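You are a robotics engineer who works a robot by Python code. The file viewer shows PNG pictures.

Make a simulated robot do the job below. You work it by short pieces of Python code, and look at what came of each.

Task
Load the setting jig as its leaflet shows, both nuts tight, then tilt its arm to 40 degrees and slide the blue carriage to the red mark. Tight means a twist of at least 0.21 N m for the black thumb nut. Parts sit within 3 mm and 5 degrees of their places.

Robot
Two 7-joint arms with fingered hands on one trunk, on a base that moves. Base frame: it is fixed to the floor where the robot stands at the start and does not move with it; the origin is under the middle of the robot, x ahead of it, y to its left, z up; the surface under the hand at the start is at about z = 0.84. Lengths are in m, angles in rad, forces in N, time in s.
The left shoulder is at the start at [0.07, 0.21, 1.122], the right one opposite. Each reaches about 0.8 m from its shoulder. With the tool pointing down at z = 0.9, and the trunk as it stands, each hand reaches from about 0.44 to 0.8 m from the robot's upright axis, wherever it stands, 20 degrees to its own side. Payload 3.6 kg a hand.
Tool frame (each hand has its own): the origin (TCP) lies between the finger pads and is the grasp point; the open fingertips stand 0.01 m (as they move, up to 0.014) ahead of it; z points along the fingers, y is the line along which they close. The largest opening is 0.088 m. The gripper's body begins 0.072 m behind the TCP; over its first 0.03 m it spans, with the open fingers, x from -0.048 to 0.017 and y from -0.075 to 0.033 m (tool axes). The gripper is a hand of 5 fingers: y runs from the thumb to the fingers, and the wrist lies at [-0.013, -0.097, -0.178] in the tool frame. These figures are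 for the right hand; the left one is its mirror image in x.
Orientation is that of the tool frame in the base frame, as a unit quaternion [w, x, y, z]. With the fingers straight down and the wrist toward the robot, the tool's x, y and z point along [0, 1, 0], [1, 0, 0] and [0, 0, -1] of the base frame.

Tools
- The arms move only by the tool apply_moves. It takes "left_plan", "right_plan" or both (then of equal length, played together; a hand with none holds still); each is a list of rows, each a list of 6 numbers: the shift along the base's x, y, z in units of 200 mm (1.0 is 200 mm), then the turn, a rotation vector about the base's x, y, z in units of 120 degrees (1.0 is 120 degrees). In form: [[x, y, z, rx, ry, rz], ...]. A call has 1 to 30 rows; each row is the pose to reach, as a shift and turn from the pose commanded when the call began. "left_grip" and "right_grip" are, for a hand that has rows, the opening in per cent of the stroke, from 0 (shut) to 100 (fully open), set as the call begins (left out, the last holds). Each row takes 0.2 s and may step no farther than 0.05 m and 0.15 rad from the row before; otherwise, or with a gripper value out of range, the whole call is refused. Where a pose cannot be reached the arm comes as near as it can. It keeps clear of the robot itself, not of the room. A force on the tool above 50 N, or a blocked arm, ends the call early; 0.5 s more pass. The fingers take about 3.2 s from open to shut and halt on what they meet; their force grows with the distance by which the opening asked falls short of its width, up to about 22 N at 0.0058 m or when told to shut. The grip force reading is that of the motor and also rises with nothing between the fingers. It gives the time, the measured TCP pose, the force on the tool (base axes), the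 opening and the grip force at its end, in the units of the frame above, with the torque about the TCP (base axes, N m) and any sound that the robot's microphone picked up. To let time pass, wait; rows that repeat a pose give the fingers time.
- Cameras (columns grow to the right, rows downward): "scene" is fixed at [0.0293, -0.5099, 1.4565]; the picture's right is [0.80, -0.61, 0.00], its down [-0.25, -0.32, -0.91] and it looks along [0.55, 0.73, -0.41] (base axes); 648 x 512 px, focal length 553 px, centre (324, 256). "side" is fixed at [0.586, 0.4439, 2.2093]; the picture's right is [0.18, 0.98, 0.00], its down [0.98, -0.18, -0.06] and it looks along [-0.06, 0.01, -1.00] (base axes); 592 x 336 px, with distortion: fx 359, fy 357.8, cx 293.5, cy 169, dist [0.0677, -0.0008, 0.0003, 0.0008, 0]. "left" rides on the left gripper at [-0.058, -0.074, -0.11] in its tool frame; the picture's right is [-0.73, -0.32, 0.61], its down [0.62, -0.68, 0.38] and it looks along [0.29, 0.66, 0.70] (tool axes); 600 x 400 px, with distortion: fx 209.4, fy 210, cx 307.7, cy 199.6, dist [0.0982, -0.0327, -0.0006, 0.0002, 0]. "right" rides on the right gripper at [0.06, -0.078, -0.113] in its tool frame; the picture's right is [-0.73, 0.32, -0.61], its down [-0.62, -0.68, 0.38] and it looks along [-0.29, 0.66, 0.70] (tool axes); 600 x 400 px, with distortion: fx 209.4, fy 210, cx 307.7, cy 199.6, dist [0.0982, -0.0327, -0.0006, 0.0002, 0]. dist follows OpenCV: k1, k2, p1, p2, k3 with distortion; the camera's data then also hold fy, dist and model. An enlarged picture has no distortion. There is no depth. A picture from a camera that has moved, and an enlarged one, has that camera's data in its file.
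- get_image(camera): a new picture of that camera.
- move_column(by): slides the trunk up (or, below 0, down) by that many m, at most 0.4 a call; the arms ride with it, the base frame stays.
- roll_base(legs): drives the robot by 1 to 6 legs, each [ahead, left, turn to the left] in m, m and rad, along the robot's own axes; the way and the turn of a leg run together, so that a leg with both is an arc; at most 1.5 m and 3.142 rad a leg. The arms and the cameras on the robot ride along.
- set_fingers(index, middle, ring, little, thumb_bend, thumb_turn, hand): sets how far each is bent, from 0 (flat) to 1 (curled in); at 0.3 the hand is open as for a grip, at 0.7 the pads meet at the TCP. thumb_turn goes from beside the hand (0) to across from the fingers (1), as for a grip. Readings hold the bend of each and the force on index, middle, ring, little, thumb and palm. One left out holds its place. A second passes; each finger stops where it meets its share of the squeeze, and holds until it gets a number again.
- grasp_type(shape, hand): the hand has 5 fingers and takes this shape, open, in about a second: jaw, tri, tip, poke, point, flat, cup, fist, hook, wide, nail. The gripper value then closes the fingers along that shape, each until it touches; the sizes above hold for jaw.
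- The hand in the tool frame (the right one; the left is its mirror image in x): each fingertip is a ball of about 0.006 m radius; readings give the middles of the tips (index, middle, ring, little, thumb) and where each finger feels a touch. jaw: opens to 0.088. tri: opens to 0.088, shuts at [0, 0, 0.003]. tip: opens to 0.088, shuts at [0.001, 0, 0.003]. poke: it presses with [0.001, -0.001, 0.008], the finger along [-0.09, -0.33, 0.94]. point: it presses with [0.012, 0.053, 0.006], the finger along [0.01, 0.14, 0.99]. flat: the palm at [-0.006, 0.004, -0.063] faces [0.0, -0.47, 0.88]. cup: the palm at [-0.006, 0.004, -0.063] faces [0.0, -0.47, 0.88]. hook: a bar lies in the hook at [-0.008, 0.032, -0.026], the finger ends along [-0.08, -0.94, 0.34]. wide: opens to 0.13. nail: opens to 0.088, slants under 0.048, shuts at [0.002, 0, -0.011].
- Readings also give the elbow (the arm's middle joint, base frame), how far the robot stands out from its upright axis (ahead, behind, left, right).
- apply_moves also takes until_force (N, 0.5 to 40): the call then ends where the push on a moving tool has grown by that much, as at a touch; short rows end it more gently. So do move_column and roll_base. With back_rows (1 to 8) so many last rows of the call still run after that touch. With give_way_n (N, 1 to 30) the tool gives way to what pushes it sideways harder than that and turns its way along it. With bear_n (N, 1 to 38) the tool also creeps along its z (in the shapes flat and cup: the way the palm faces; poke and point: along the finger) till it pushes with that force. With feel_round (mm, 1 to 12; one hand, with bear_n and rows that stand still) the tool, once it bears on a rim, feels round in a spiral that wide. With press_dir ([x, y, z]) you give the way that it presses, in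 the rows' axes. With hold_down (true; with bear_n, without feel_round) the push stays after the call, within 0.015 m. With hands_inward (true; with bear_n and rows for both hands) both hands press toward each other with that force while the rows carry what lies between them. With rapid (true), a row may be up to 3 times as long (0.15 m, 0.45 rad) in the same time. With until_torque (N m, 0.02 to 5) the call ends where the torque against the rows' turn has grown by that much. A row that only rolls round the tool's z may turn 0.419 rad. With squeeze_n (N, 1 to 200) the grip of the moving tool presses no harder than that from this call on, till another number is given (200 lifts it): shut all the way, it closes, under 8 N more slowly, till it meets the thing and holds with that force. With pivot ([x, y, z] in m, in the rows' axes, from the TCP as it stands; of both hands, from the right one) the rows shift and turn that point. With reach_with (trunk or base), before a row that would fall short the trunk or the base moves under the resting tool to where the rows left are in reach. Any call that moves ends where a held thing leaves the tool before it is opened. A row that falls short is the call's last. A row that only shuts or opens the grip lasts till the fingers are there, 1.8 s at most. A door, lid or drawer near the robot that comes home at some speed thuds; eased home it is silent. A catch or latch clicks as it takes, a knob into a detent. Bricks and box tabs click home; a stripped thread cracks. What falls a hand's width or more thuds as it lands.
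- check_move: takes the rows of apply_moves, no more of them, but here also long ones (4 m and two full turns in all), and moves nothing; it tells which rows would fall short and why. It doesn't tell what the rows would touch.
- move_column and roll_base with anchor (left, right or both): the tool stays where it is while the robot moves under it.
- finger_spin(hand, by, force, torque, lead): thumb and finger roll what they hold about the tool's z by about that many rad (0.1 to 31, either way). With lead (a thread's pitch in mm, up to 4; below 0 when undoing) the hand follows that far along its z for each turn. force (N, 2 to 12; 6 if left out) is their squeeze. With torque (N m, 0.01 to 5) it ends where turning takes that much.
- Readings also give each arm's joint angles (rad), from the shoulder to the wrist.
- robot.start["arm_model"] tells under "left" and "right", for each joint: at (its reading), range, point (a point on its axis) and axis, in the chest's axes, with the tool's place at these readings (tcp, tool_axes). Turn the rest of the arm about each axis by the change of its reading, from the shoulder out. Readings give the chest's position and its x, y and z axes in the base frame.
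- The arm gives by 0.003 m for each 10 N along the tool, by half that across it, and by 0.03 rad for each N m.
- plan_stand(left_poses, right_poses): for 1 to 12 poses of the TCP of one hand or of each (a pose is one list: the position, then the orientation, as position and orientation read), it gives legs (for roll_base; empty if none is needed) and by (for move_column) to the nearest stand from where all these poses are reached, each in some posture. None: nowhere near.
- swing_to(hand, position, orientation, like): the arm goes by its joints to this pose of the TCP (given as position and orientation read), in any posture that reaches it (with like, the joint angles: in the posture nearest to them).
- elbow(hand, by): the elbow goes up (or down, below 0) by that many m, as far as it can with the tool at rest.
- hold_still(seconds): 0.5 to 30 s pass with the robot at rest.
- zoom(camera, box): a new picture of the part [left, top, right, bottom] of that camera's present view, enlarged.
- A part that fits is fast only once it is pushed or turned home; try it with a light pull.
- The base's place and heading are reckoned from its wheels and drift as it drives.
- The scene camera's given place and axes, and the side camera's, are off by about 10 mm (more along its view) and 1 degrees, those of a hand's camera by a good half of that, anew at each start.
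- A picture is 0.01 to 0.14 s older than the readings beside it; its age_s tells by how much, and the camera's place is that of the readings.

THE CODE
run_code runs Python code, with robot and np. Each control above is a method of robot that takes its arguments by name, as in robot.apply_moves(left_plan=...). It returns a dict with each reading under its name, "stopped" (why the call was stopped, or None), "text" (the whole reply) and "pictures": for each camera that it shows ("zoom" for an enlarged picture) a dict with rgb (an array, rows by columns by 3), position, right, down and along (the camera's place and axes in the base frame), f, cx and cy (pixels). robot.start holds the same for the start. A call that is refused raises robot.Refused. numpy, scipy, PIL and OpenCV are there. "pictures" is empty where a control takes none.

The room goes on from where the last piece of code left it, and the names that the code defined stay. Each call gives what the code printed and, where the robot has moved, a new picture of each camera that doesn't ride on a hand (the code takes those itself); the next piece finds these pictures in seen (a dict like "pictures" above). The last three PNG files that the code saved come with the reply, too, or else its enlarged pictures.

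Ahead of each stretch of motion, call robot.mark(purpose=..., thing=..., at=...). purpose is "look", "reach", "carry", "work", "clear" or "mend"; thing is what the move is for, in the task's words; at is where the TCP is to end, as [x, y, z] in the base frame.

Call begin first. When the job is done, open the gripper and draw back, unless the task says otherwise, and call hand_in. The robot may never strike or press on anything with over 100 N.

Request:
begin()

```text
The code runs in /workdir/runs/start0.
time: 0.0
left_position: [0.3544, 0.4453, 1.1729]
left_orientation: [0.0, 0.706, 0.708, 0.0]
left_contact_force: [-0.6, 0.1, -0.7]
left_wrist_torque: [0.0, -0.01, 0.01]
left_finger_gap: 0.0878
left_finger_force: 0.1
left_shape: jaw
left_bend: [0.3, 0.3, 0.3, 0.3, 0.3, 0.97]
left_finger forces: [0.0, 0.0, 0.1, 0.1, 0.0, 0.0]
left_fingertips: [[-0.0045, 0.0492, 0.0021], [0.0083, 0.0507, 0.0032], [0.0234, 0.0499, 0.0001], [0.036, 0.0483, -0.0159], [0.0002, -0.0499, 0.0002]]
left_joint angles: [0.803, 2.103, -0.335, 1.953, 2.021, -1.255, 0.176]
left_elbow: [-0.017, 0.4798, 1.2431]
right_position: [0.5681, 0.0233, 1.1352]
right_orientation: [-0.001, 0.707, 0.707, -0.001]
right_contact_force: [0.3, 0.5, 0.5]
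right_wrist_torque: [0.02, 0.01, 0.01]
right_finger_gap: 0.0876
right_finger_force: 0.1
right_shape: jaw
right_bend: [0.3, 0.3, 0.3, 0.3, 0.3, 0.97]
right_finger forces: [0.0, 0.0, 0.1, 0.0, 0.0, 0.0]
right_fingertips: [[0.0053, 0.0498, 0.0019], [-0.0089, 0.0496, 0.0029], [-0.0228, 0.0499, -0.0005], [-0.0362, 0.048, -0.0158], [-0.0007, -0.0501, 0.0004]]
right_joint angles: [2.101, 0.216, -1.689, 1.405, -1.66, 1.41, -1.939]
right_elbow: [0.3338, -0.247, 1.2753]
trunk travel left (down, up): [-0.658, 0.282]
robot x, y, heading: [-0.001, 0.0015, 0.001]
stands out: [0.632, 0.267, 0.55, 0.311]
chest position: [0.0023, 0.0023, 1.1226]
chest axes: [[1.0, 0.0, -0.002], [0.0, 1.0, -0.0016], [0.002, 0.0016, 1.0]]
at 0 s; pictures: scene, side
```

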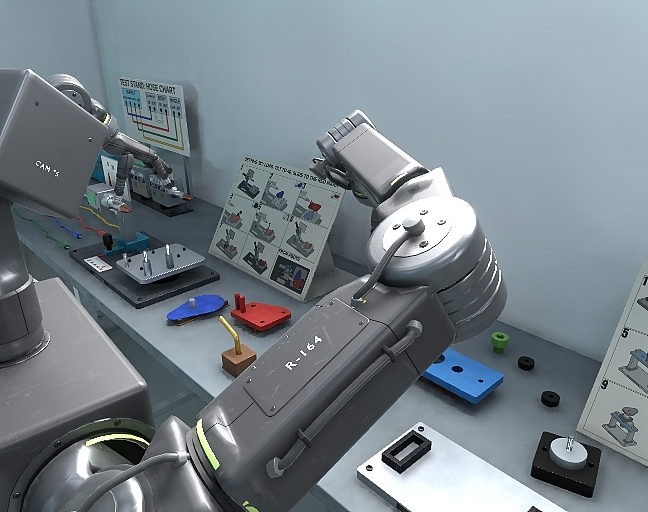

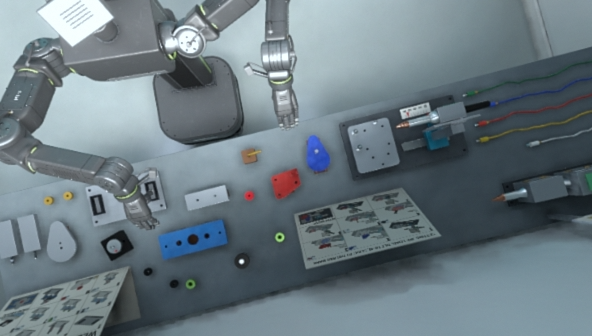

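```python
from PIL import Image
import cv2
def sv(p,name):
    Image.fromarray(np.asarray(p['rgb']).astype(np.uint8)).save(name)
print(robot.start.keys())
r=robot.zoom(camera='scene',box=[200,145,360,305]); sv(r['pictures']['zoom'],'z1.png')
print({k:(v if k!='rgb' else v.shape) for k,v in r['pictures']['zoom'].items()})
r=robot.zoom(camera='scene',box=[60,190,240,330]); sv(r['pictures']['zoom'],'z2.png')
r=robot.zoom(camera='side',box=[220,80,500,280]); sv(r['pictures']['zoom'],'z3.png')
print(robot.start['arm_model'])
```

```text
dict_keys(['stopped', 'text', 'time', 'left_position', 'left_orientation', 'left_contact_force', 'left_wrist_torque', 'left_finger_gap', 'left_finger_force', 'left_shape', 'left_bend', 'left_finger forces', 'left_fingertips', 'left_joint angles', 'left_elbow', 'right_position', 'right_orientation', 'right_contact_force', 'right_wrist_torque', 'right_finger_gap', 'right_finger_force', 'right_shape', 'right_bend', 'right_finger forces', 'right_fingertips', 'right_joint angles', 'right_elbow', 'trunk travel left (down, up)', 'robot x, y, heading', 'stands out', 'chest position', 'chest axes', 'pictures', 'arm_model'])
{'position': array([ 0.0293, -0.5099,  1.4565]), 'right': array([ 0.7951, -0.6064,  0.    ]), 'down': array([-0.247 , -0.3239, -0.9133]), 'along': array([ 0.5539,  0.7262, -0.4073]), 'f': 1771.0, 'cx': 464.8, 'cy': 355.2, 'age_s': 0.093, 'rgb': (512, 648, 3)}
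{'left': {'at': [0.80233, 2.10242, -0.33475, 1.95233, 2.02057, -1.25489, 0.17645], 'range': [[-1.15192, 2.96706], [-0.40143, 2.56563], [-2.56563, 2.56563], [0.03491, 2.51327], [-2.86234, 2.86234], [-1.41372, 1.41372], [-3.00197, 3.00197]], 'point': [[0.0678, 0.1406, 0.0005], [0.0678, 0.2085, 0.0006], [0.0342, 0.2878, 0.0331], [-0.0192, 0.4776, 0.123], [0.0672, 0.4871, 0.1674], [0.252, 0.4541, 0.2304], [0.2853, 0.4543, 0.1866]], 'axis': [[0.0, -1.0, -0.0016], [0.6936, -0.0011, 0.7203], [0.3652, -0.8614, -0.353], [0.3586, 0.48, -0.8006], [-0.9333, 0.1669, -0.318], [-0.1388, -0.9843, -0.1092], [-0.6047, -0.0031, 0.7964]], 'slides': [False, False, False, False, False, False, False], 'tcp': [0.3495, 0.4422, 0.0529], 'tool_axes': [[-0.001, 1.0, 0.0031], [1.0, 0.001, 0.0037], [0.0037, 0.0031, -1.0]]}, 'right': {'at': [2.1019, 0.2166, -1.68948, 1.40586, -1.65946, 1.41075, -1.93819], 'range': [[-1.15192, 2.96706], [-0.40143, 2.56563], [-2.56563, 2.56563], [0.03491, 2.51327], [-2.86234, 2.86234], [-1.41372, 1.41372], [-3.00197, 3.00197]], 'point': [[0.0678, -0.1441, 0.0001], [0.0678, -0.212, 0.0], [0.1452, -0.2319, 0.0456], [0.3329, -0.25, 0.1523], [0.3912, -0.175, 0.1749], [0.4662, 0.0074, 0.1926], [0.4995, 0.0075, 0.1487]], 'axis': [[0.0, -1.0, -0.0016], [0.5082, 0.0013, -0.8612], [0.8411, -0.2158, 0.496], [-0.4827, 0.1143, 0.8683], [0.3789, 0.9211, 0.0894], [-0.7437, 0.3605, -0.5629], [0.6041, 0.0018, -0.7969]], 'slides': [False, False, False, False, False, False, False], 'tcp': [0.5636, 0.0204, 0.015], 'tool_axes': [[0.0, 1.0, 0.0023], [1.0, 0.0, 0.0028], [0.0028, 0.0023, -1.0]]}}
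at 0 s; pictures: z1.png, z2.png, z3.png
```

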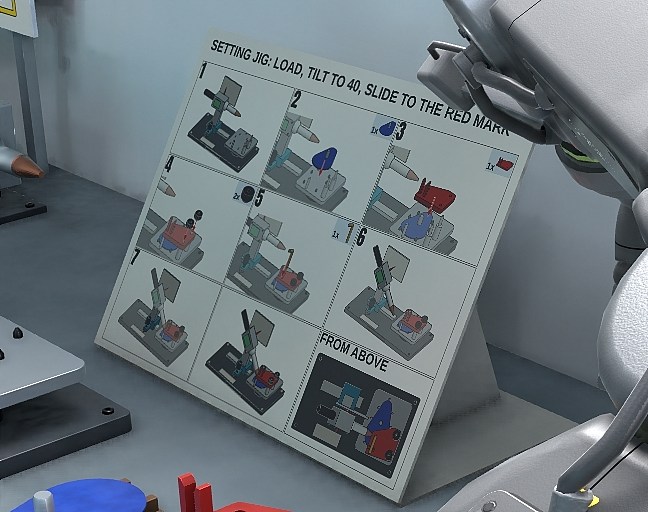

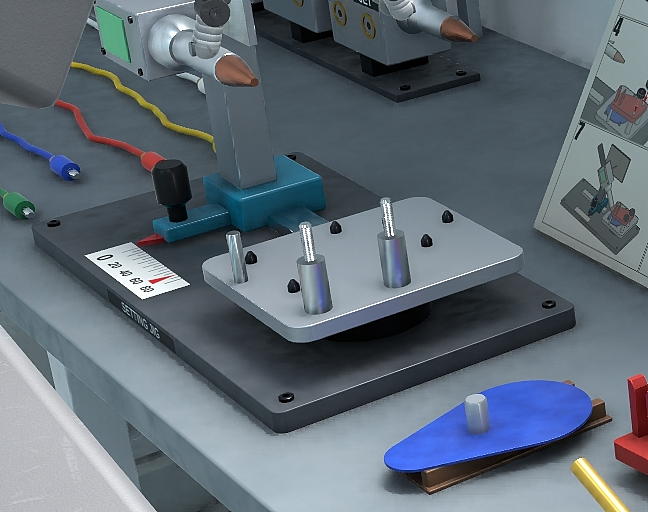

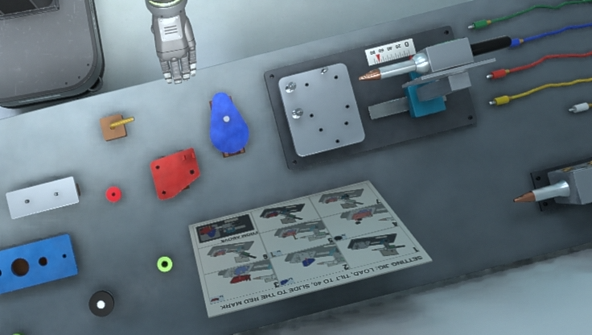

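```python
def Z(cam,box,name,scale=1.5):
    r=robot.zoom(camera=cam,box=box); p=r['pictures']['zoom']
    im=Image.fromarray(np.asarray(p['rgb']).astype(np.uint8))
    if scale!=1: im=im.resize((int(im.width*scale),int(im.height*scale)),Image.LANCZOS)
    im.save(name); return p
Z('scene',[232,160,312,222],'z1.png')
Z('scene',[270,175,340,235],'z2.png')
Z('scene',[218,190,292,252],'z3.png')
```

```text
at 0 s; pictures: z1.png, z2.png, z3.png
```

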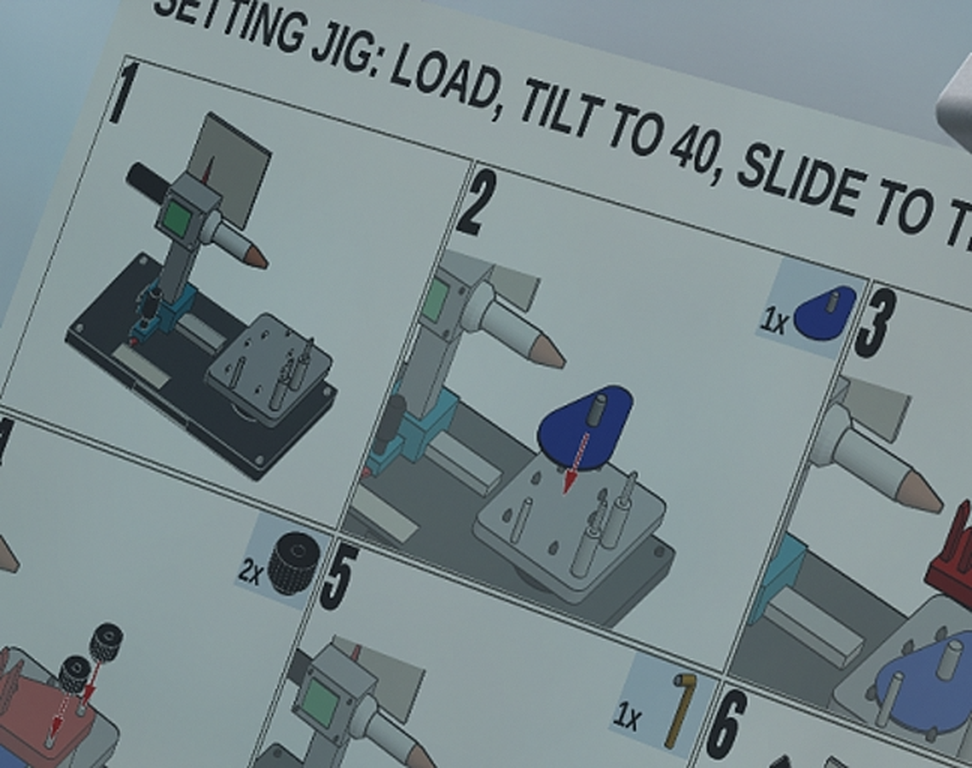

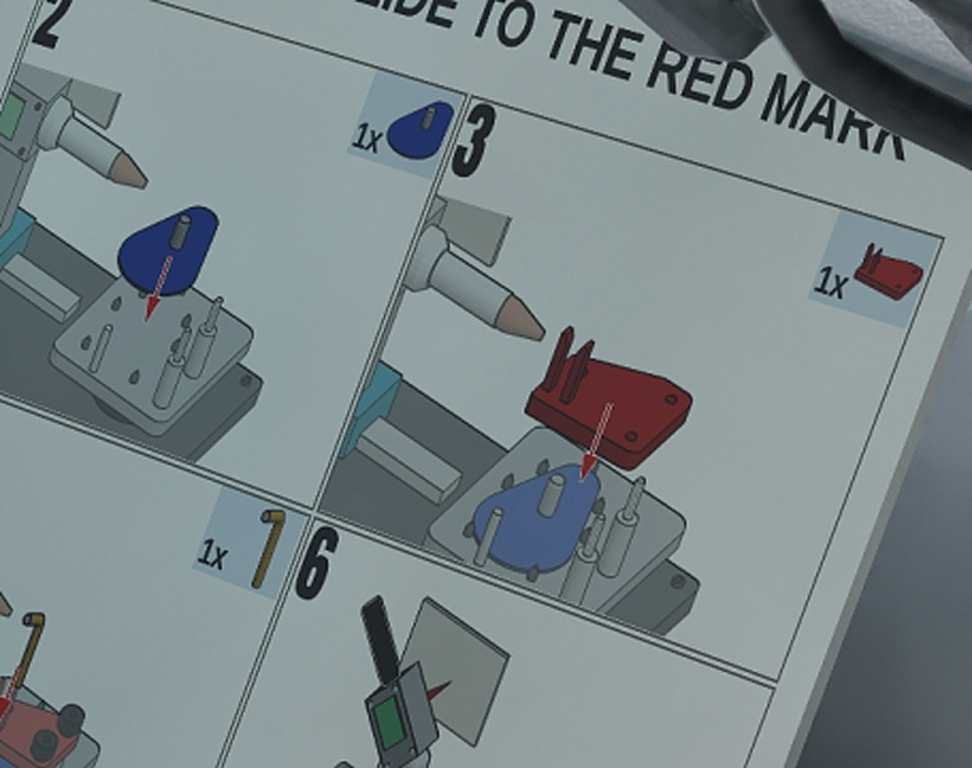

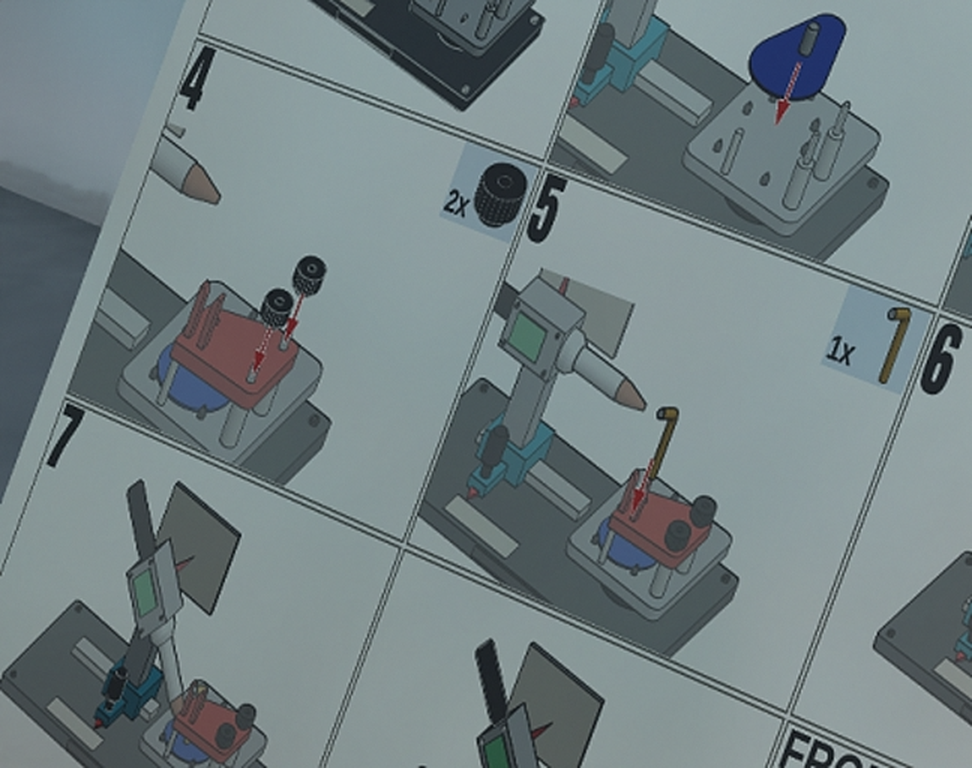

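```python
Z('scene',[262,240,322,296],'z1.png')
Z('scene',[270,210,330,260],'z2.png')
Z('scene',[208,218,282,282],'z3.png')
```

```text
at 0 s; pictures: z1.png, z2.png, z3.png
```

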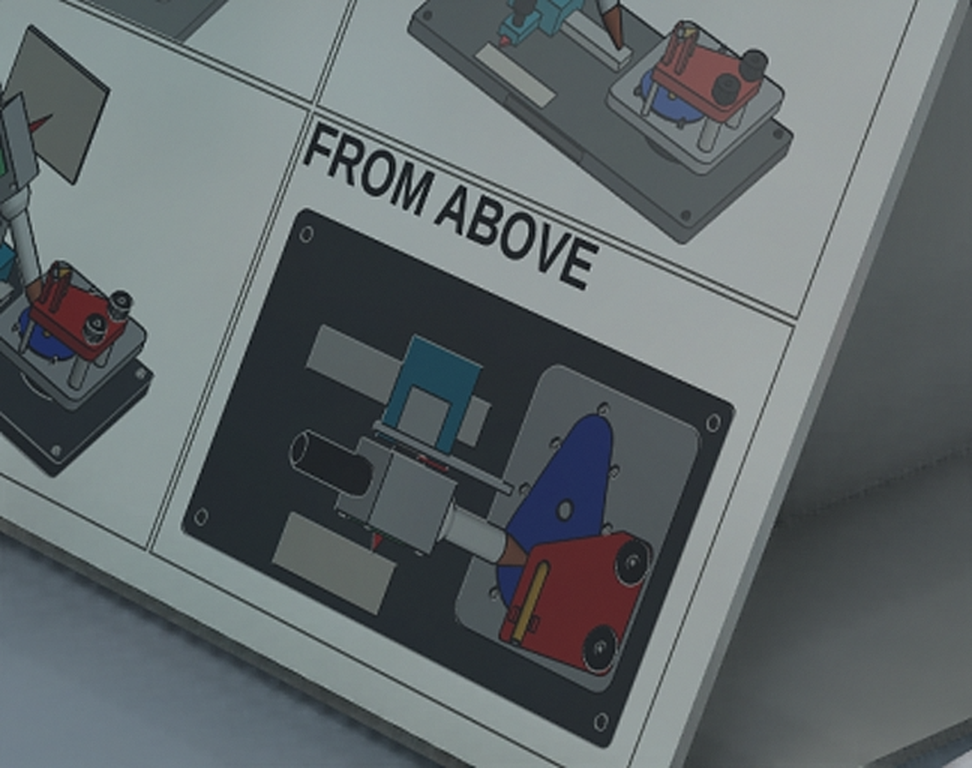

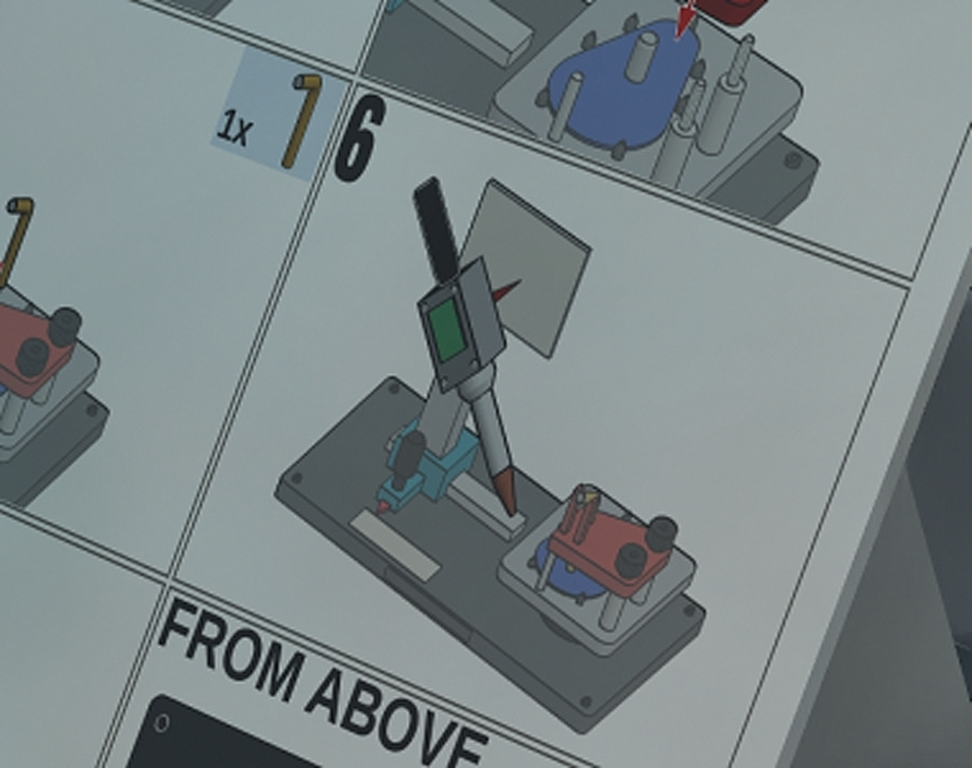

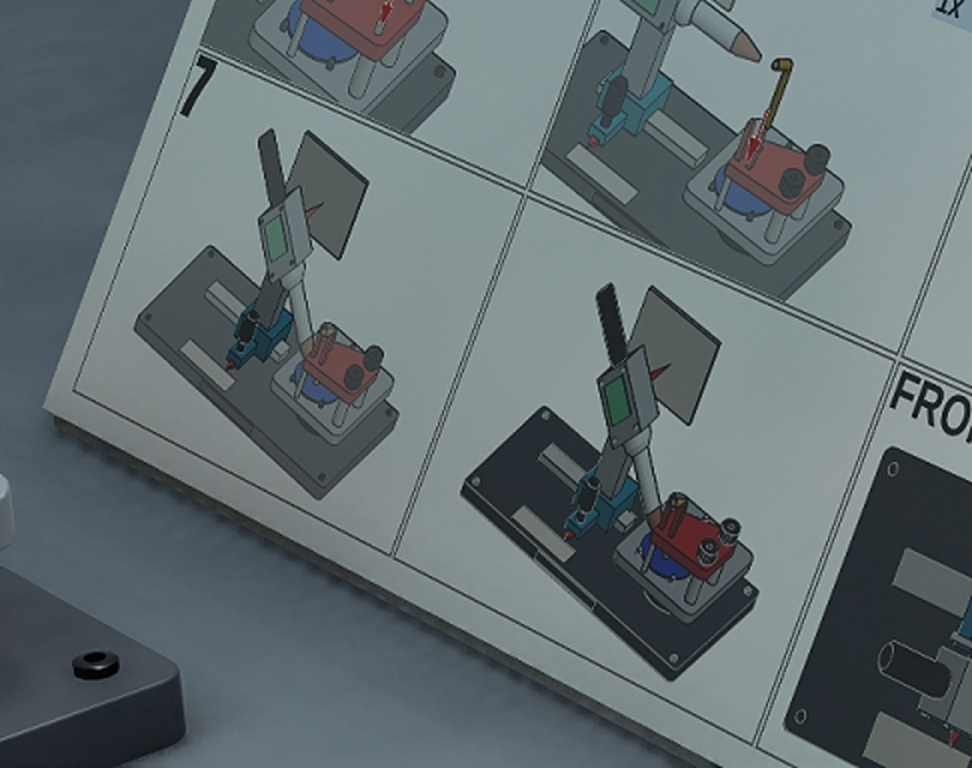

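```python
Z('side',[120,200,310,310],'z1.png',2)
Z('side',[225,125,345,205],'z2.png',2)
Z('side',[335,90,495,190],'z3.png',2)
```

```text
at 0 s; pictures: z1.png, z2.png, z3.png
```

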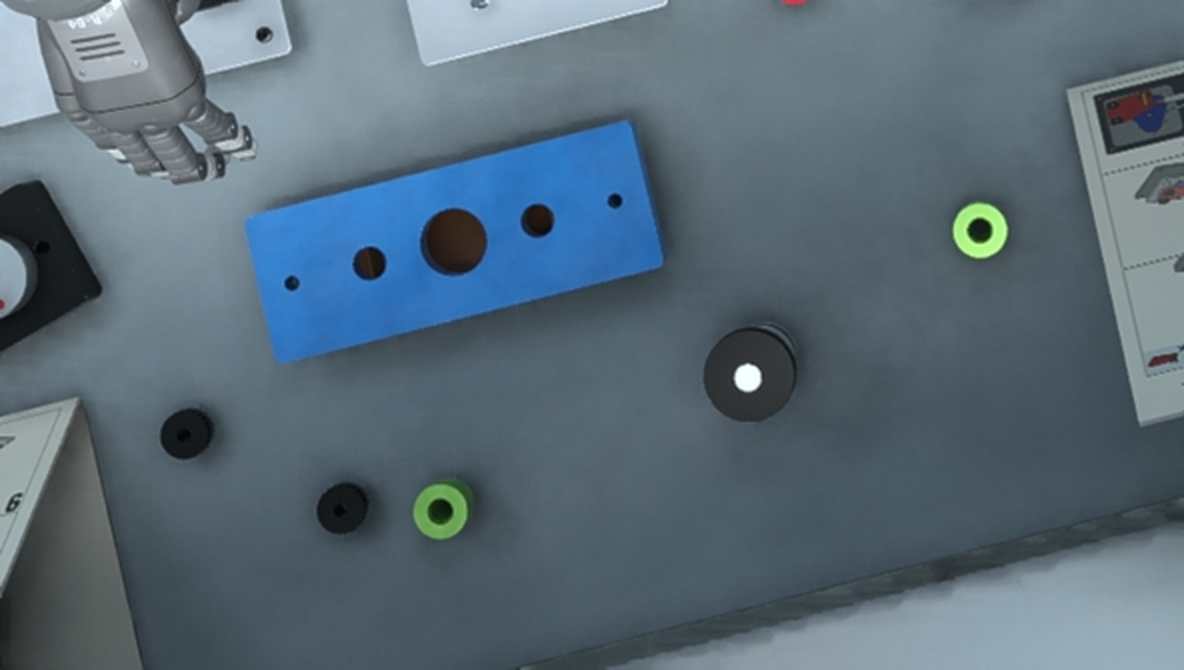

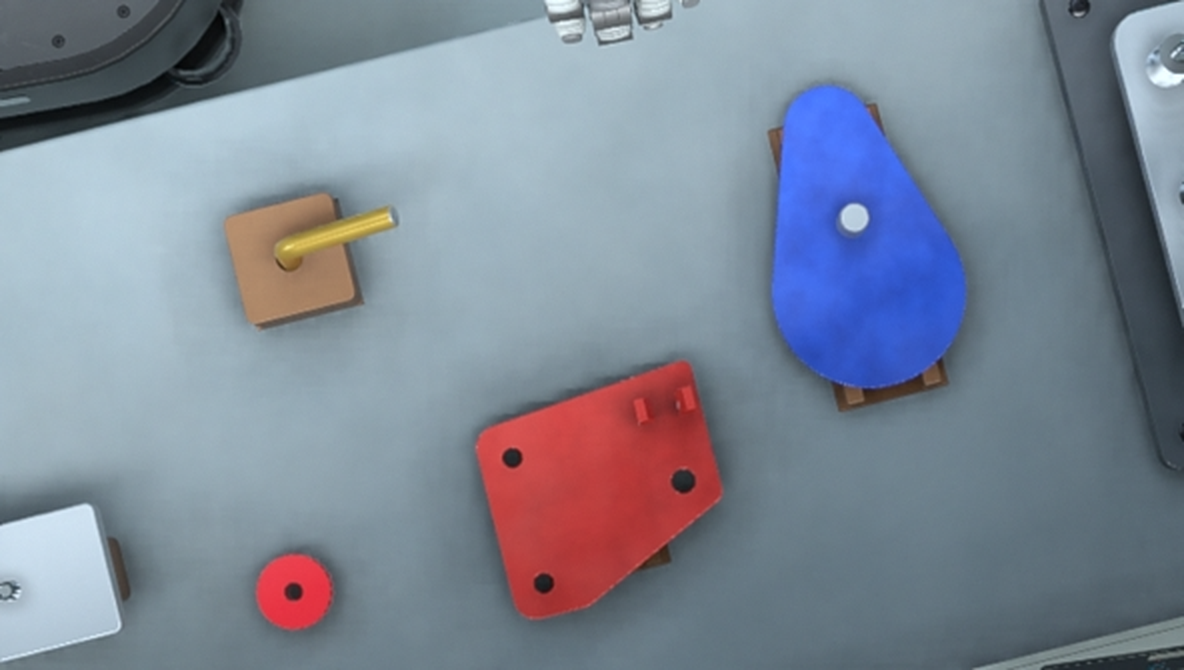

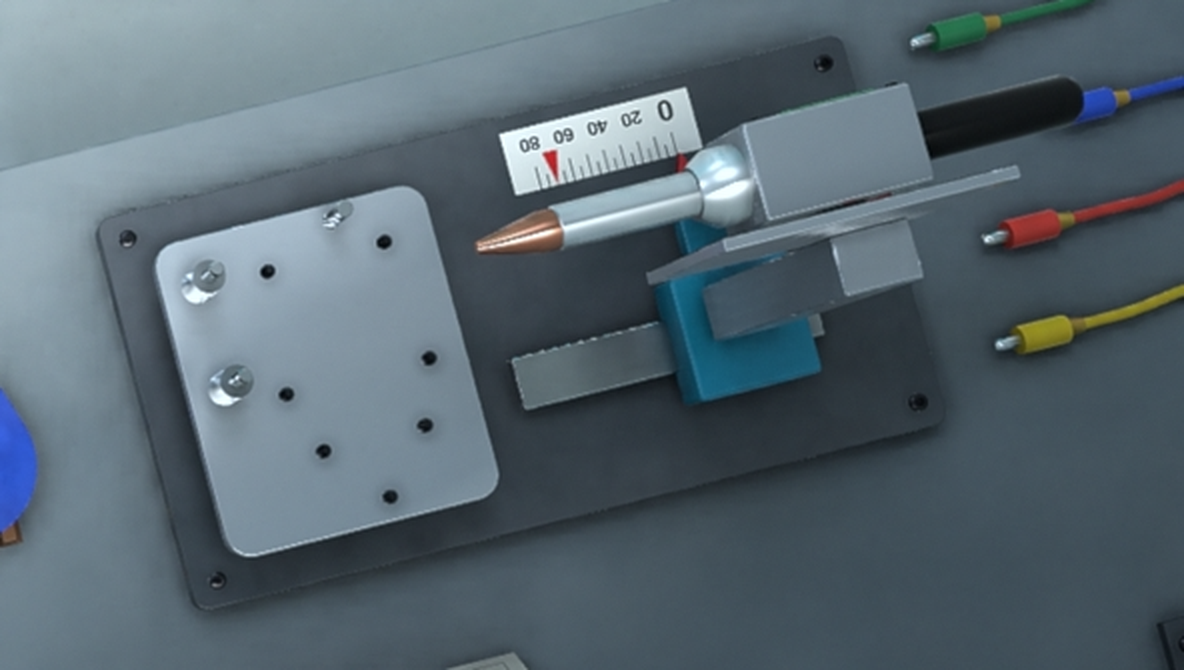

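```python
def G(cam,name,scale=1.5):
    r=robot.get_image(camera=cam); p=r['pictures'][cam]
    im=Image.fromarray(np.asarray(p['rgb']).astype(np.uint8))
    if scale!=1: im=im.resize((int(im.width*scale),int(im.height*scale)),Image.LANCZOS)
    im.save(name); return p
pl=G('left','z1.png',2);pr=G('right','z2.png',2)
print({k:(v if k!='rgb' else v.shape) for k,v in pl.items()})
Z('scene',[470,320,580,420],'z3.png')
```

```text
{'position': array([0.2783, 0.3881, 1.2815]), 'right': array([-0.3219, -0.7273, -0.6062]), 'down': array([-0.6821,  0.6222, -0.3841]), 'along': array([ 0.6566,  0.2899, -0.6963]), 'f': 209.4, 'cx': 307.7, 'cy': 199.6, 'fy': 210.0, 'dist': array([ 0.0982, -0.0327, -0.0006,  0.0002,  0.    ]), 'model': 'radial', 'age_s': 0.026, 'rgb': (400, 600, 3)}
at 0 s; pictures: z1.png, z2.png, z3.png
```

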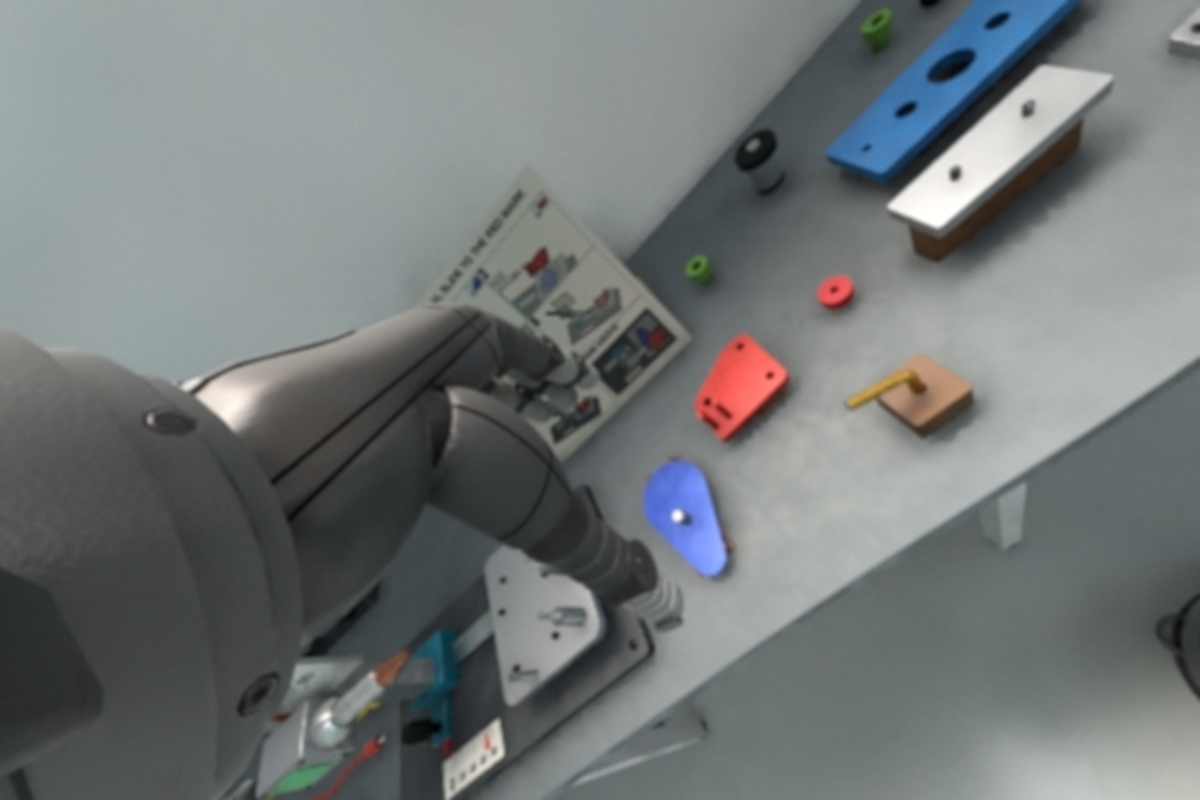

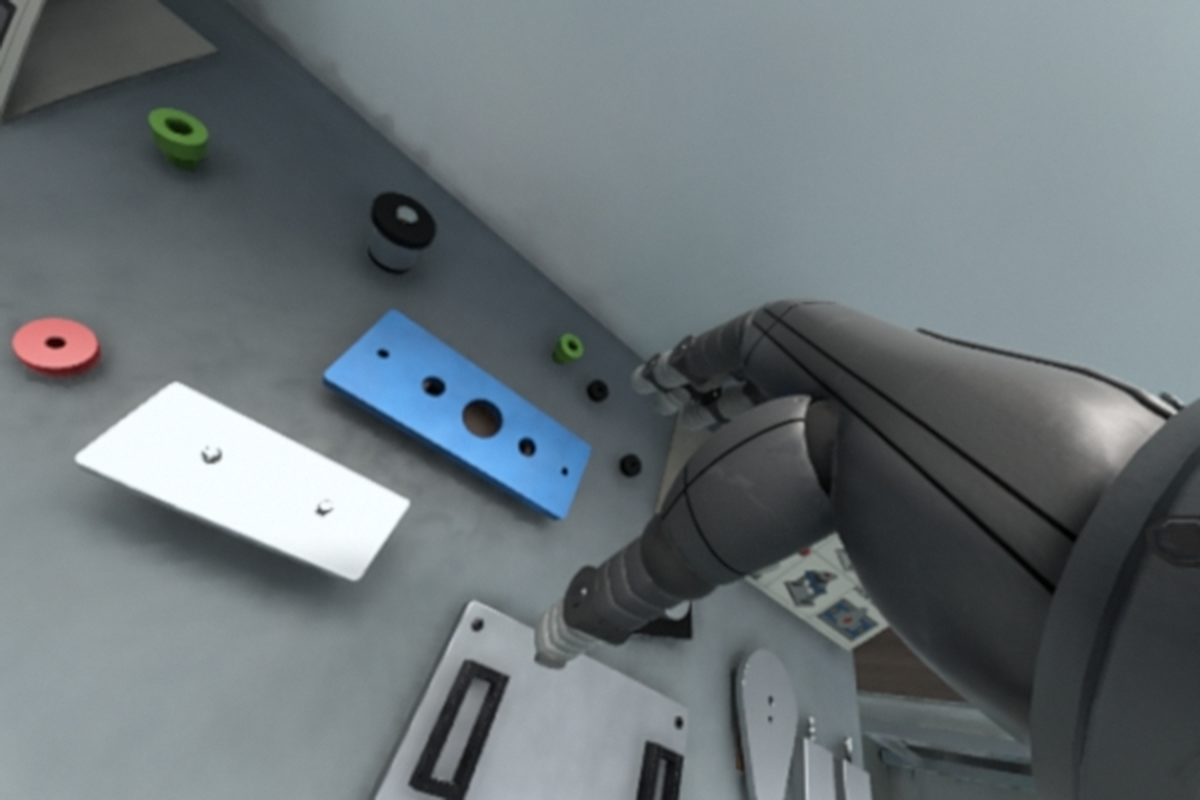

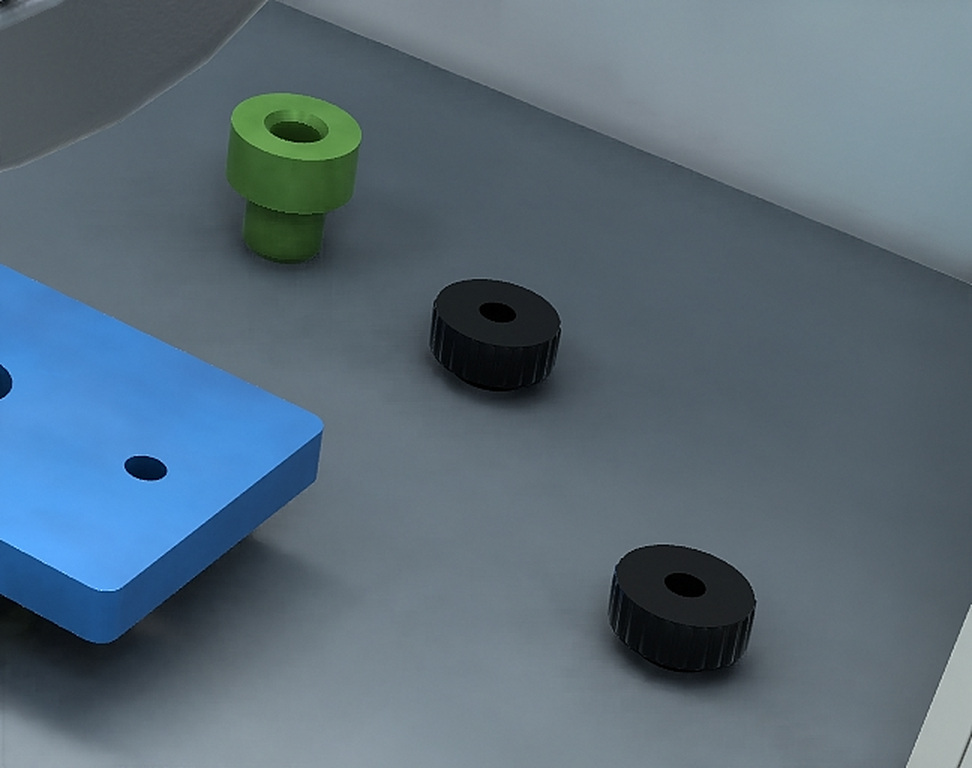

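```python
Z('scene',[232,186,268,214],'z1.png')
Z('side',[0,160,180,300],'z2.png',2)
Z('scene',[160,280,300,385],'z3.png')
```

```text
at 0 s; pictures: z1.png, z2.png, z3.png
```

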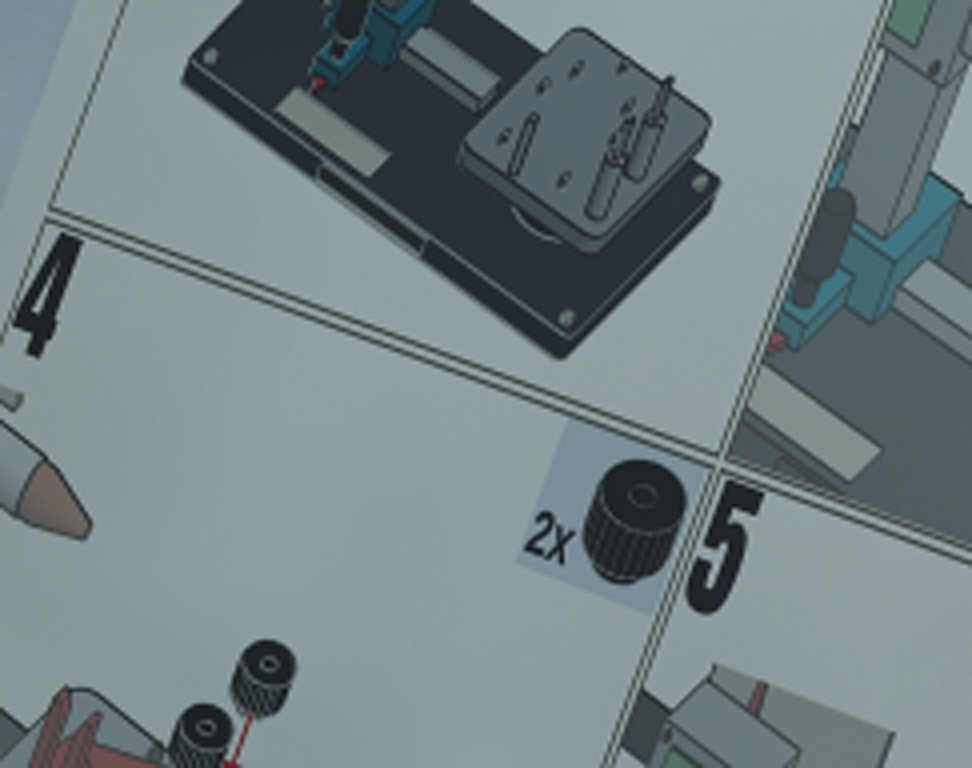

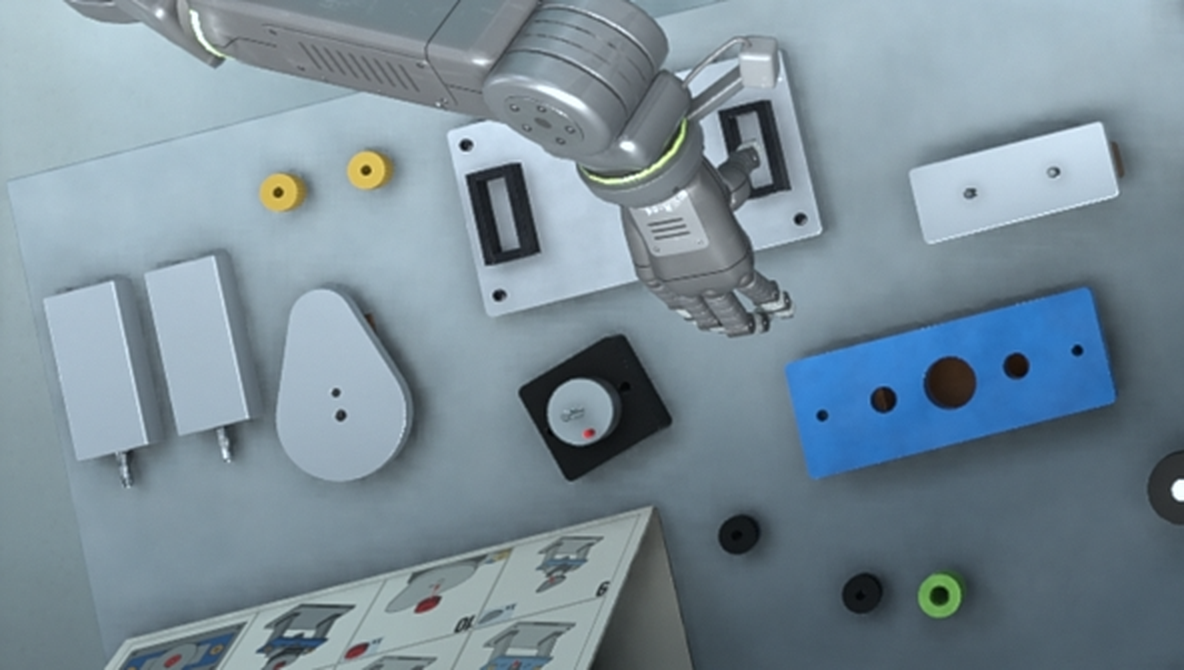

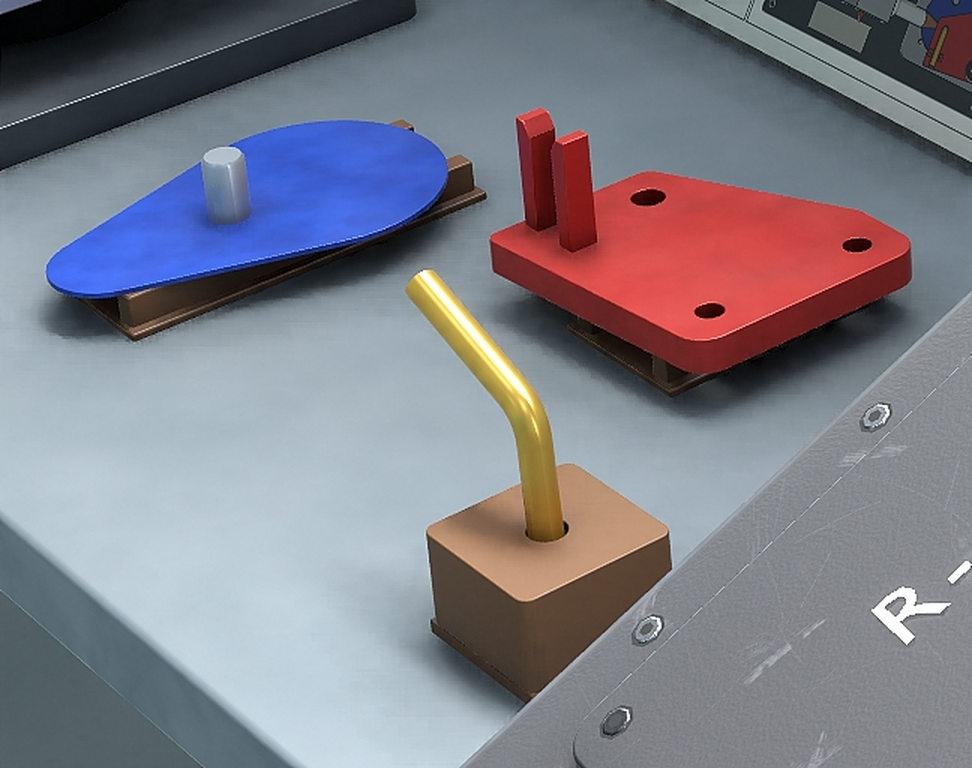

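```python
Z('scene',[70,140,170,260],'z1.png')
Z('scene',[110,232,210,302],'z2.png')
Z('left',[100,270,340,400],'z3.png',2)
```

```text
at 0 s; pictures: z1.png, z2.png, z3.png
```

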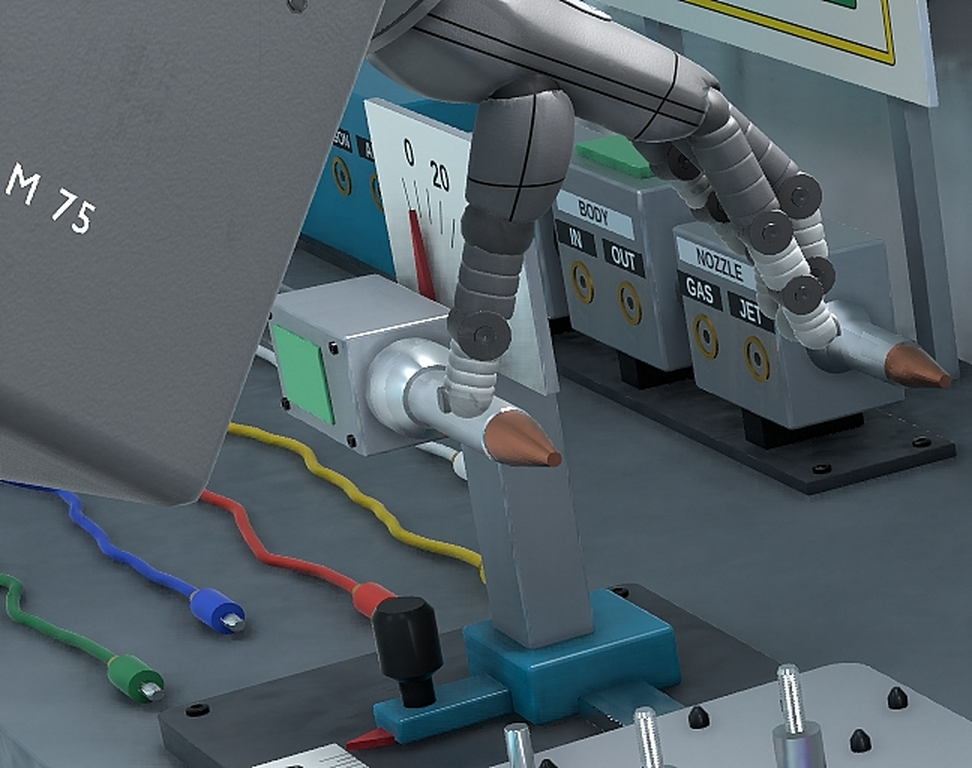

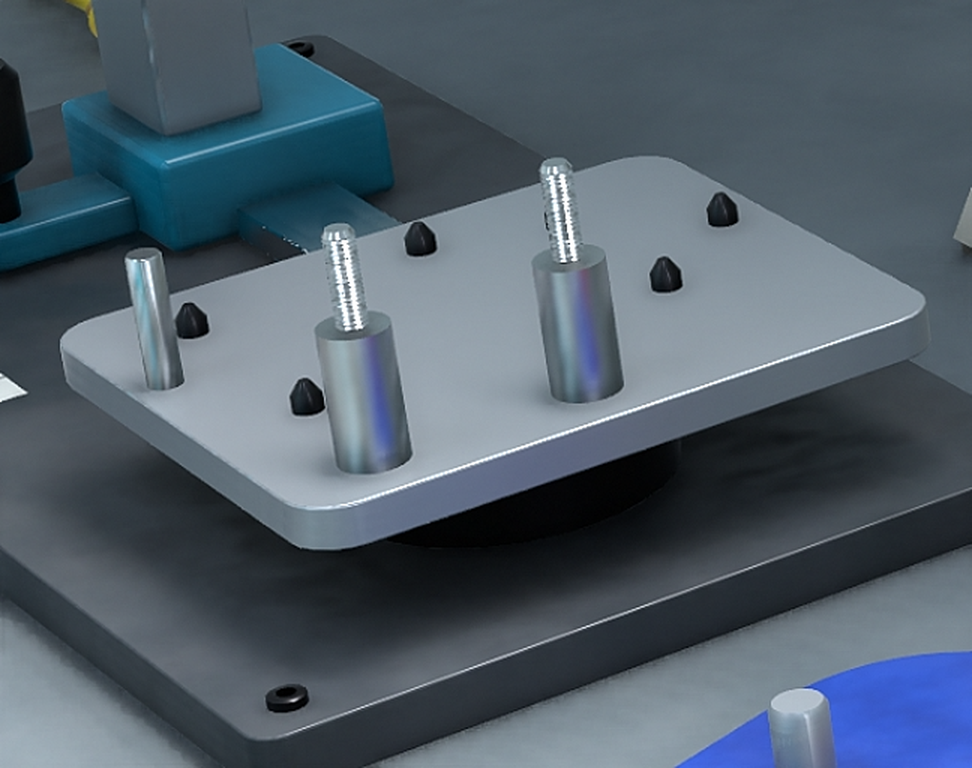

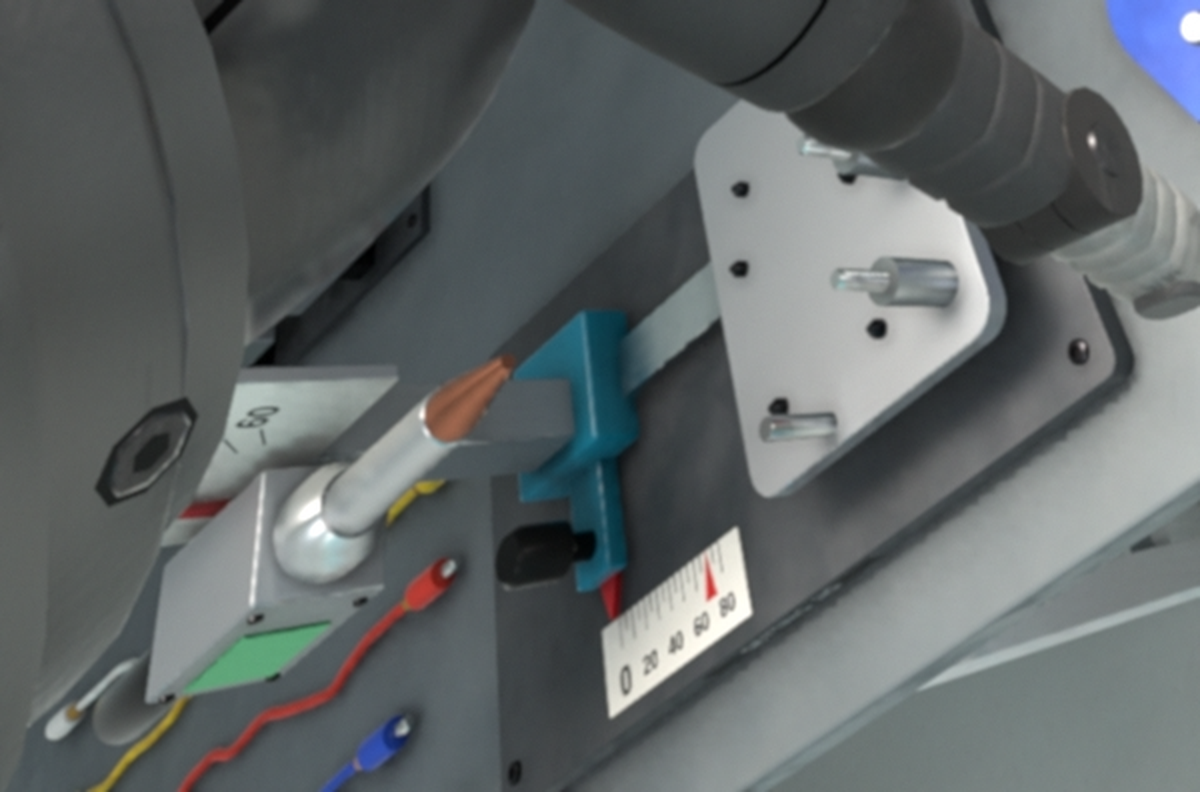

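```python
from scipy.spatial.transform import Rotation as Rot
from scipy.optimize import least_squares
from PIL import ImageDraw
import pickle
DB={}
def ZZ(key,cam,box):
    r=robot.zoom(camera=cam,box=box); p=dict(r['pictures']['zoom']); p['cam']=cam; p['rd']={k:v for k,v in r.items() if k not in('pictures','text')}
    DB[key]=p; return p
def GG(key,cam):
    r=robot.get_image(camera=cam); p=dict(r['pictures'][cam]); p['cam']=cam; p['rd']={k:v for k,v in r.items() if k not in('pictures','text')}
    DB[key]=p; return p
def show(key,name,scale=2,crop=None,grid=50,pts=None,gain=1.0):
    p=DB[key]; a=np.clip(np.asarray(p['rgb']).astype(float)*gain,0,255).astype(np.uint8)
    im=Image.fromarray(a)
    x0,y0=0,0
    if crop: im=im.crop(crop); x0,y0=crop[:2]
    w,h=im.size
    im=im.resize((int(w*scale),int(h*scale)),Image.BICUBIC); d=ImageDraw.Draw(im)
    f=lambda u,v:((u-x0+0.5)*scale-0.5,(v-y0+0.5)*scale-0.5)
    if grid:
        for u in range((x0//grid+1)*grid,x0+w,grid):
            X=f(u,0)[0]; d.line([(X,0),(X,8)],fill=(255,255,0)); d.text((X+2,8),str(u),fill=(255,255,0))
        for v in range((y0//grid+1)*grid,y0+h,grid):
            Y=f(0,v)[1]; d.line([(0,Y),(8,Y)],fill=(255,255,0)); d.text((10,Y-5),str(v),fill=(255,255,0))
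    if pts is not None:
        for n,(u,v) in (pts.items() if isinstance(pts,dict) else [('',q) for q in pts]):
            X,Y=f(u,v)
            if n=='': d.ellipse([X-1,Y-1,X+1,Y+1],fill=(0,255,0))
            else:
                d.line([(X-5,Y),(X+5,Y)],fill=(0,255,0)); d.line([(X,Y-5),(X,Y+5)],fill=(0,255,0)); d.text((X+5,Y+3),n,fill=(0,255,0))
    im.save(name)
p=ZZ('side_jig','side',[335,112,433,178])
print(p['rd'].keys(), {k:v for k,v in p.items() if k not in('rgb','rd')})
ZZ('side_parts','side',[238,133,340,201])
ZZ('scene_jig','scene',[108,225,216,310])
show('side_jig','z1.png');show('side_parts','z2.png');show('scene_jig','z3.png')
```

```text
dict_keys(['stopped', '5.07 times; it has an f, cx and cy of its own']) {'position': array([0.586 , 0.4439, 2.2093]), 'right': array([0.1769, 0.9842, 0.    ]), 'down': array([ 0.9825, -0.1766, -0.0586]), 'along': array([-0.0577,  0.0104, -0.9983]), 'f': 1818.8, 'cx': -158.5, 'cy': 288.8, 'age_s': 0.109, 'cam': 'side'}
at 0 s; pictures: z1.png, z2.png, z3.png
```

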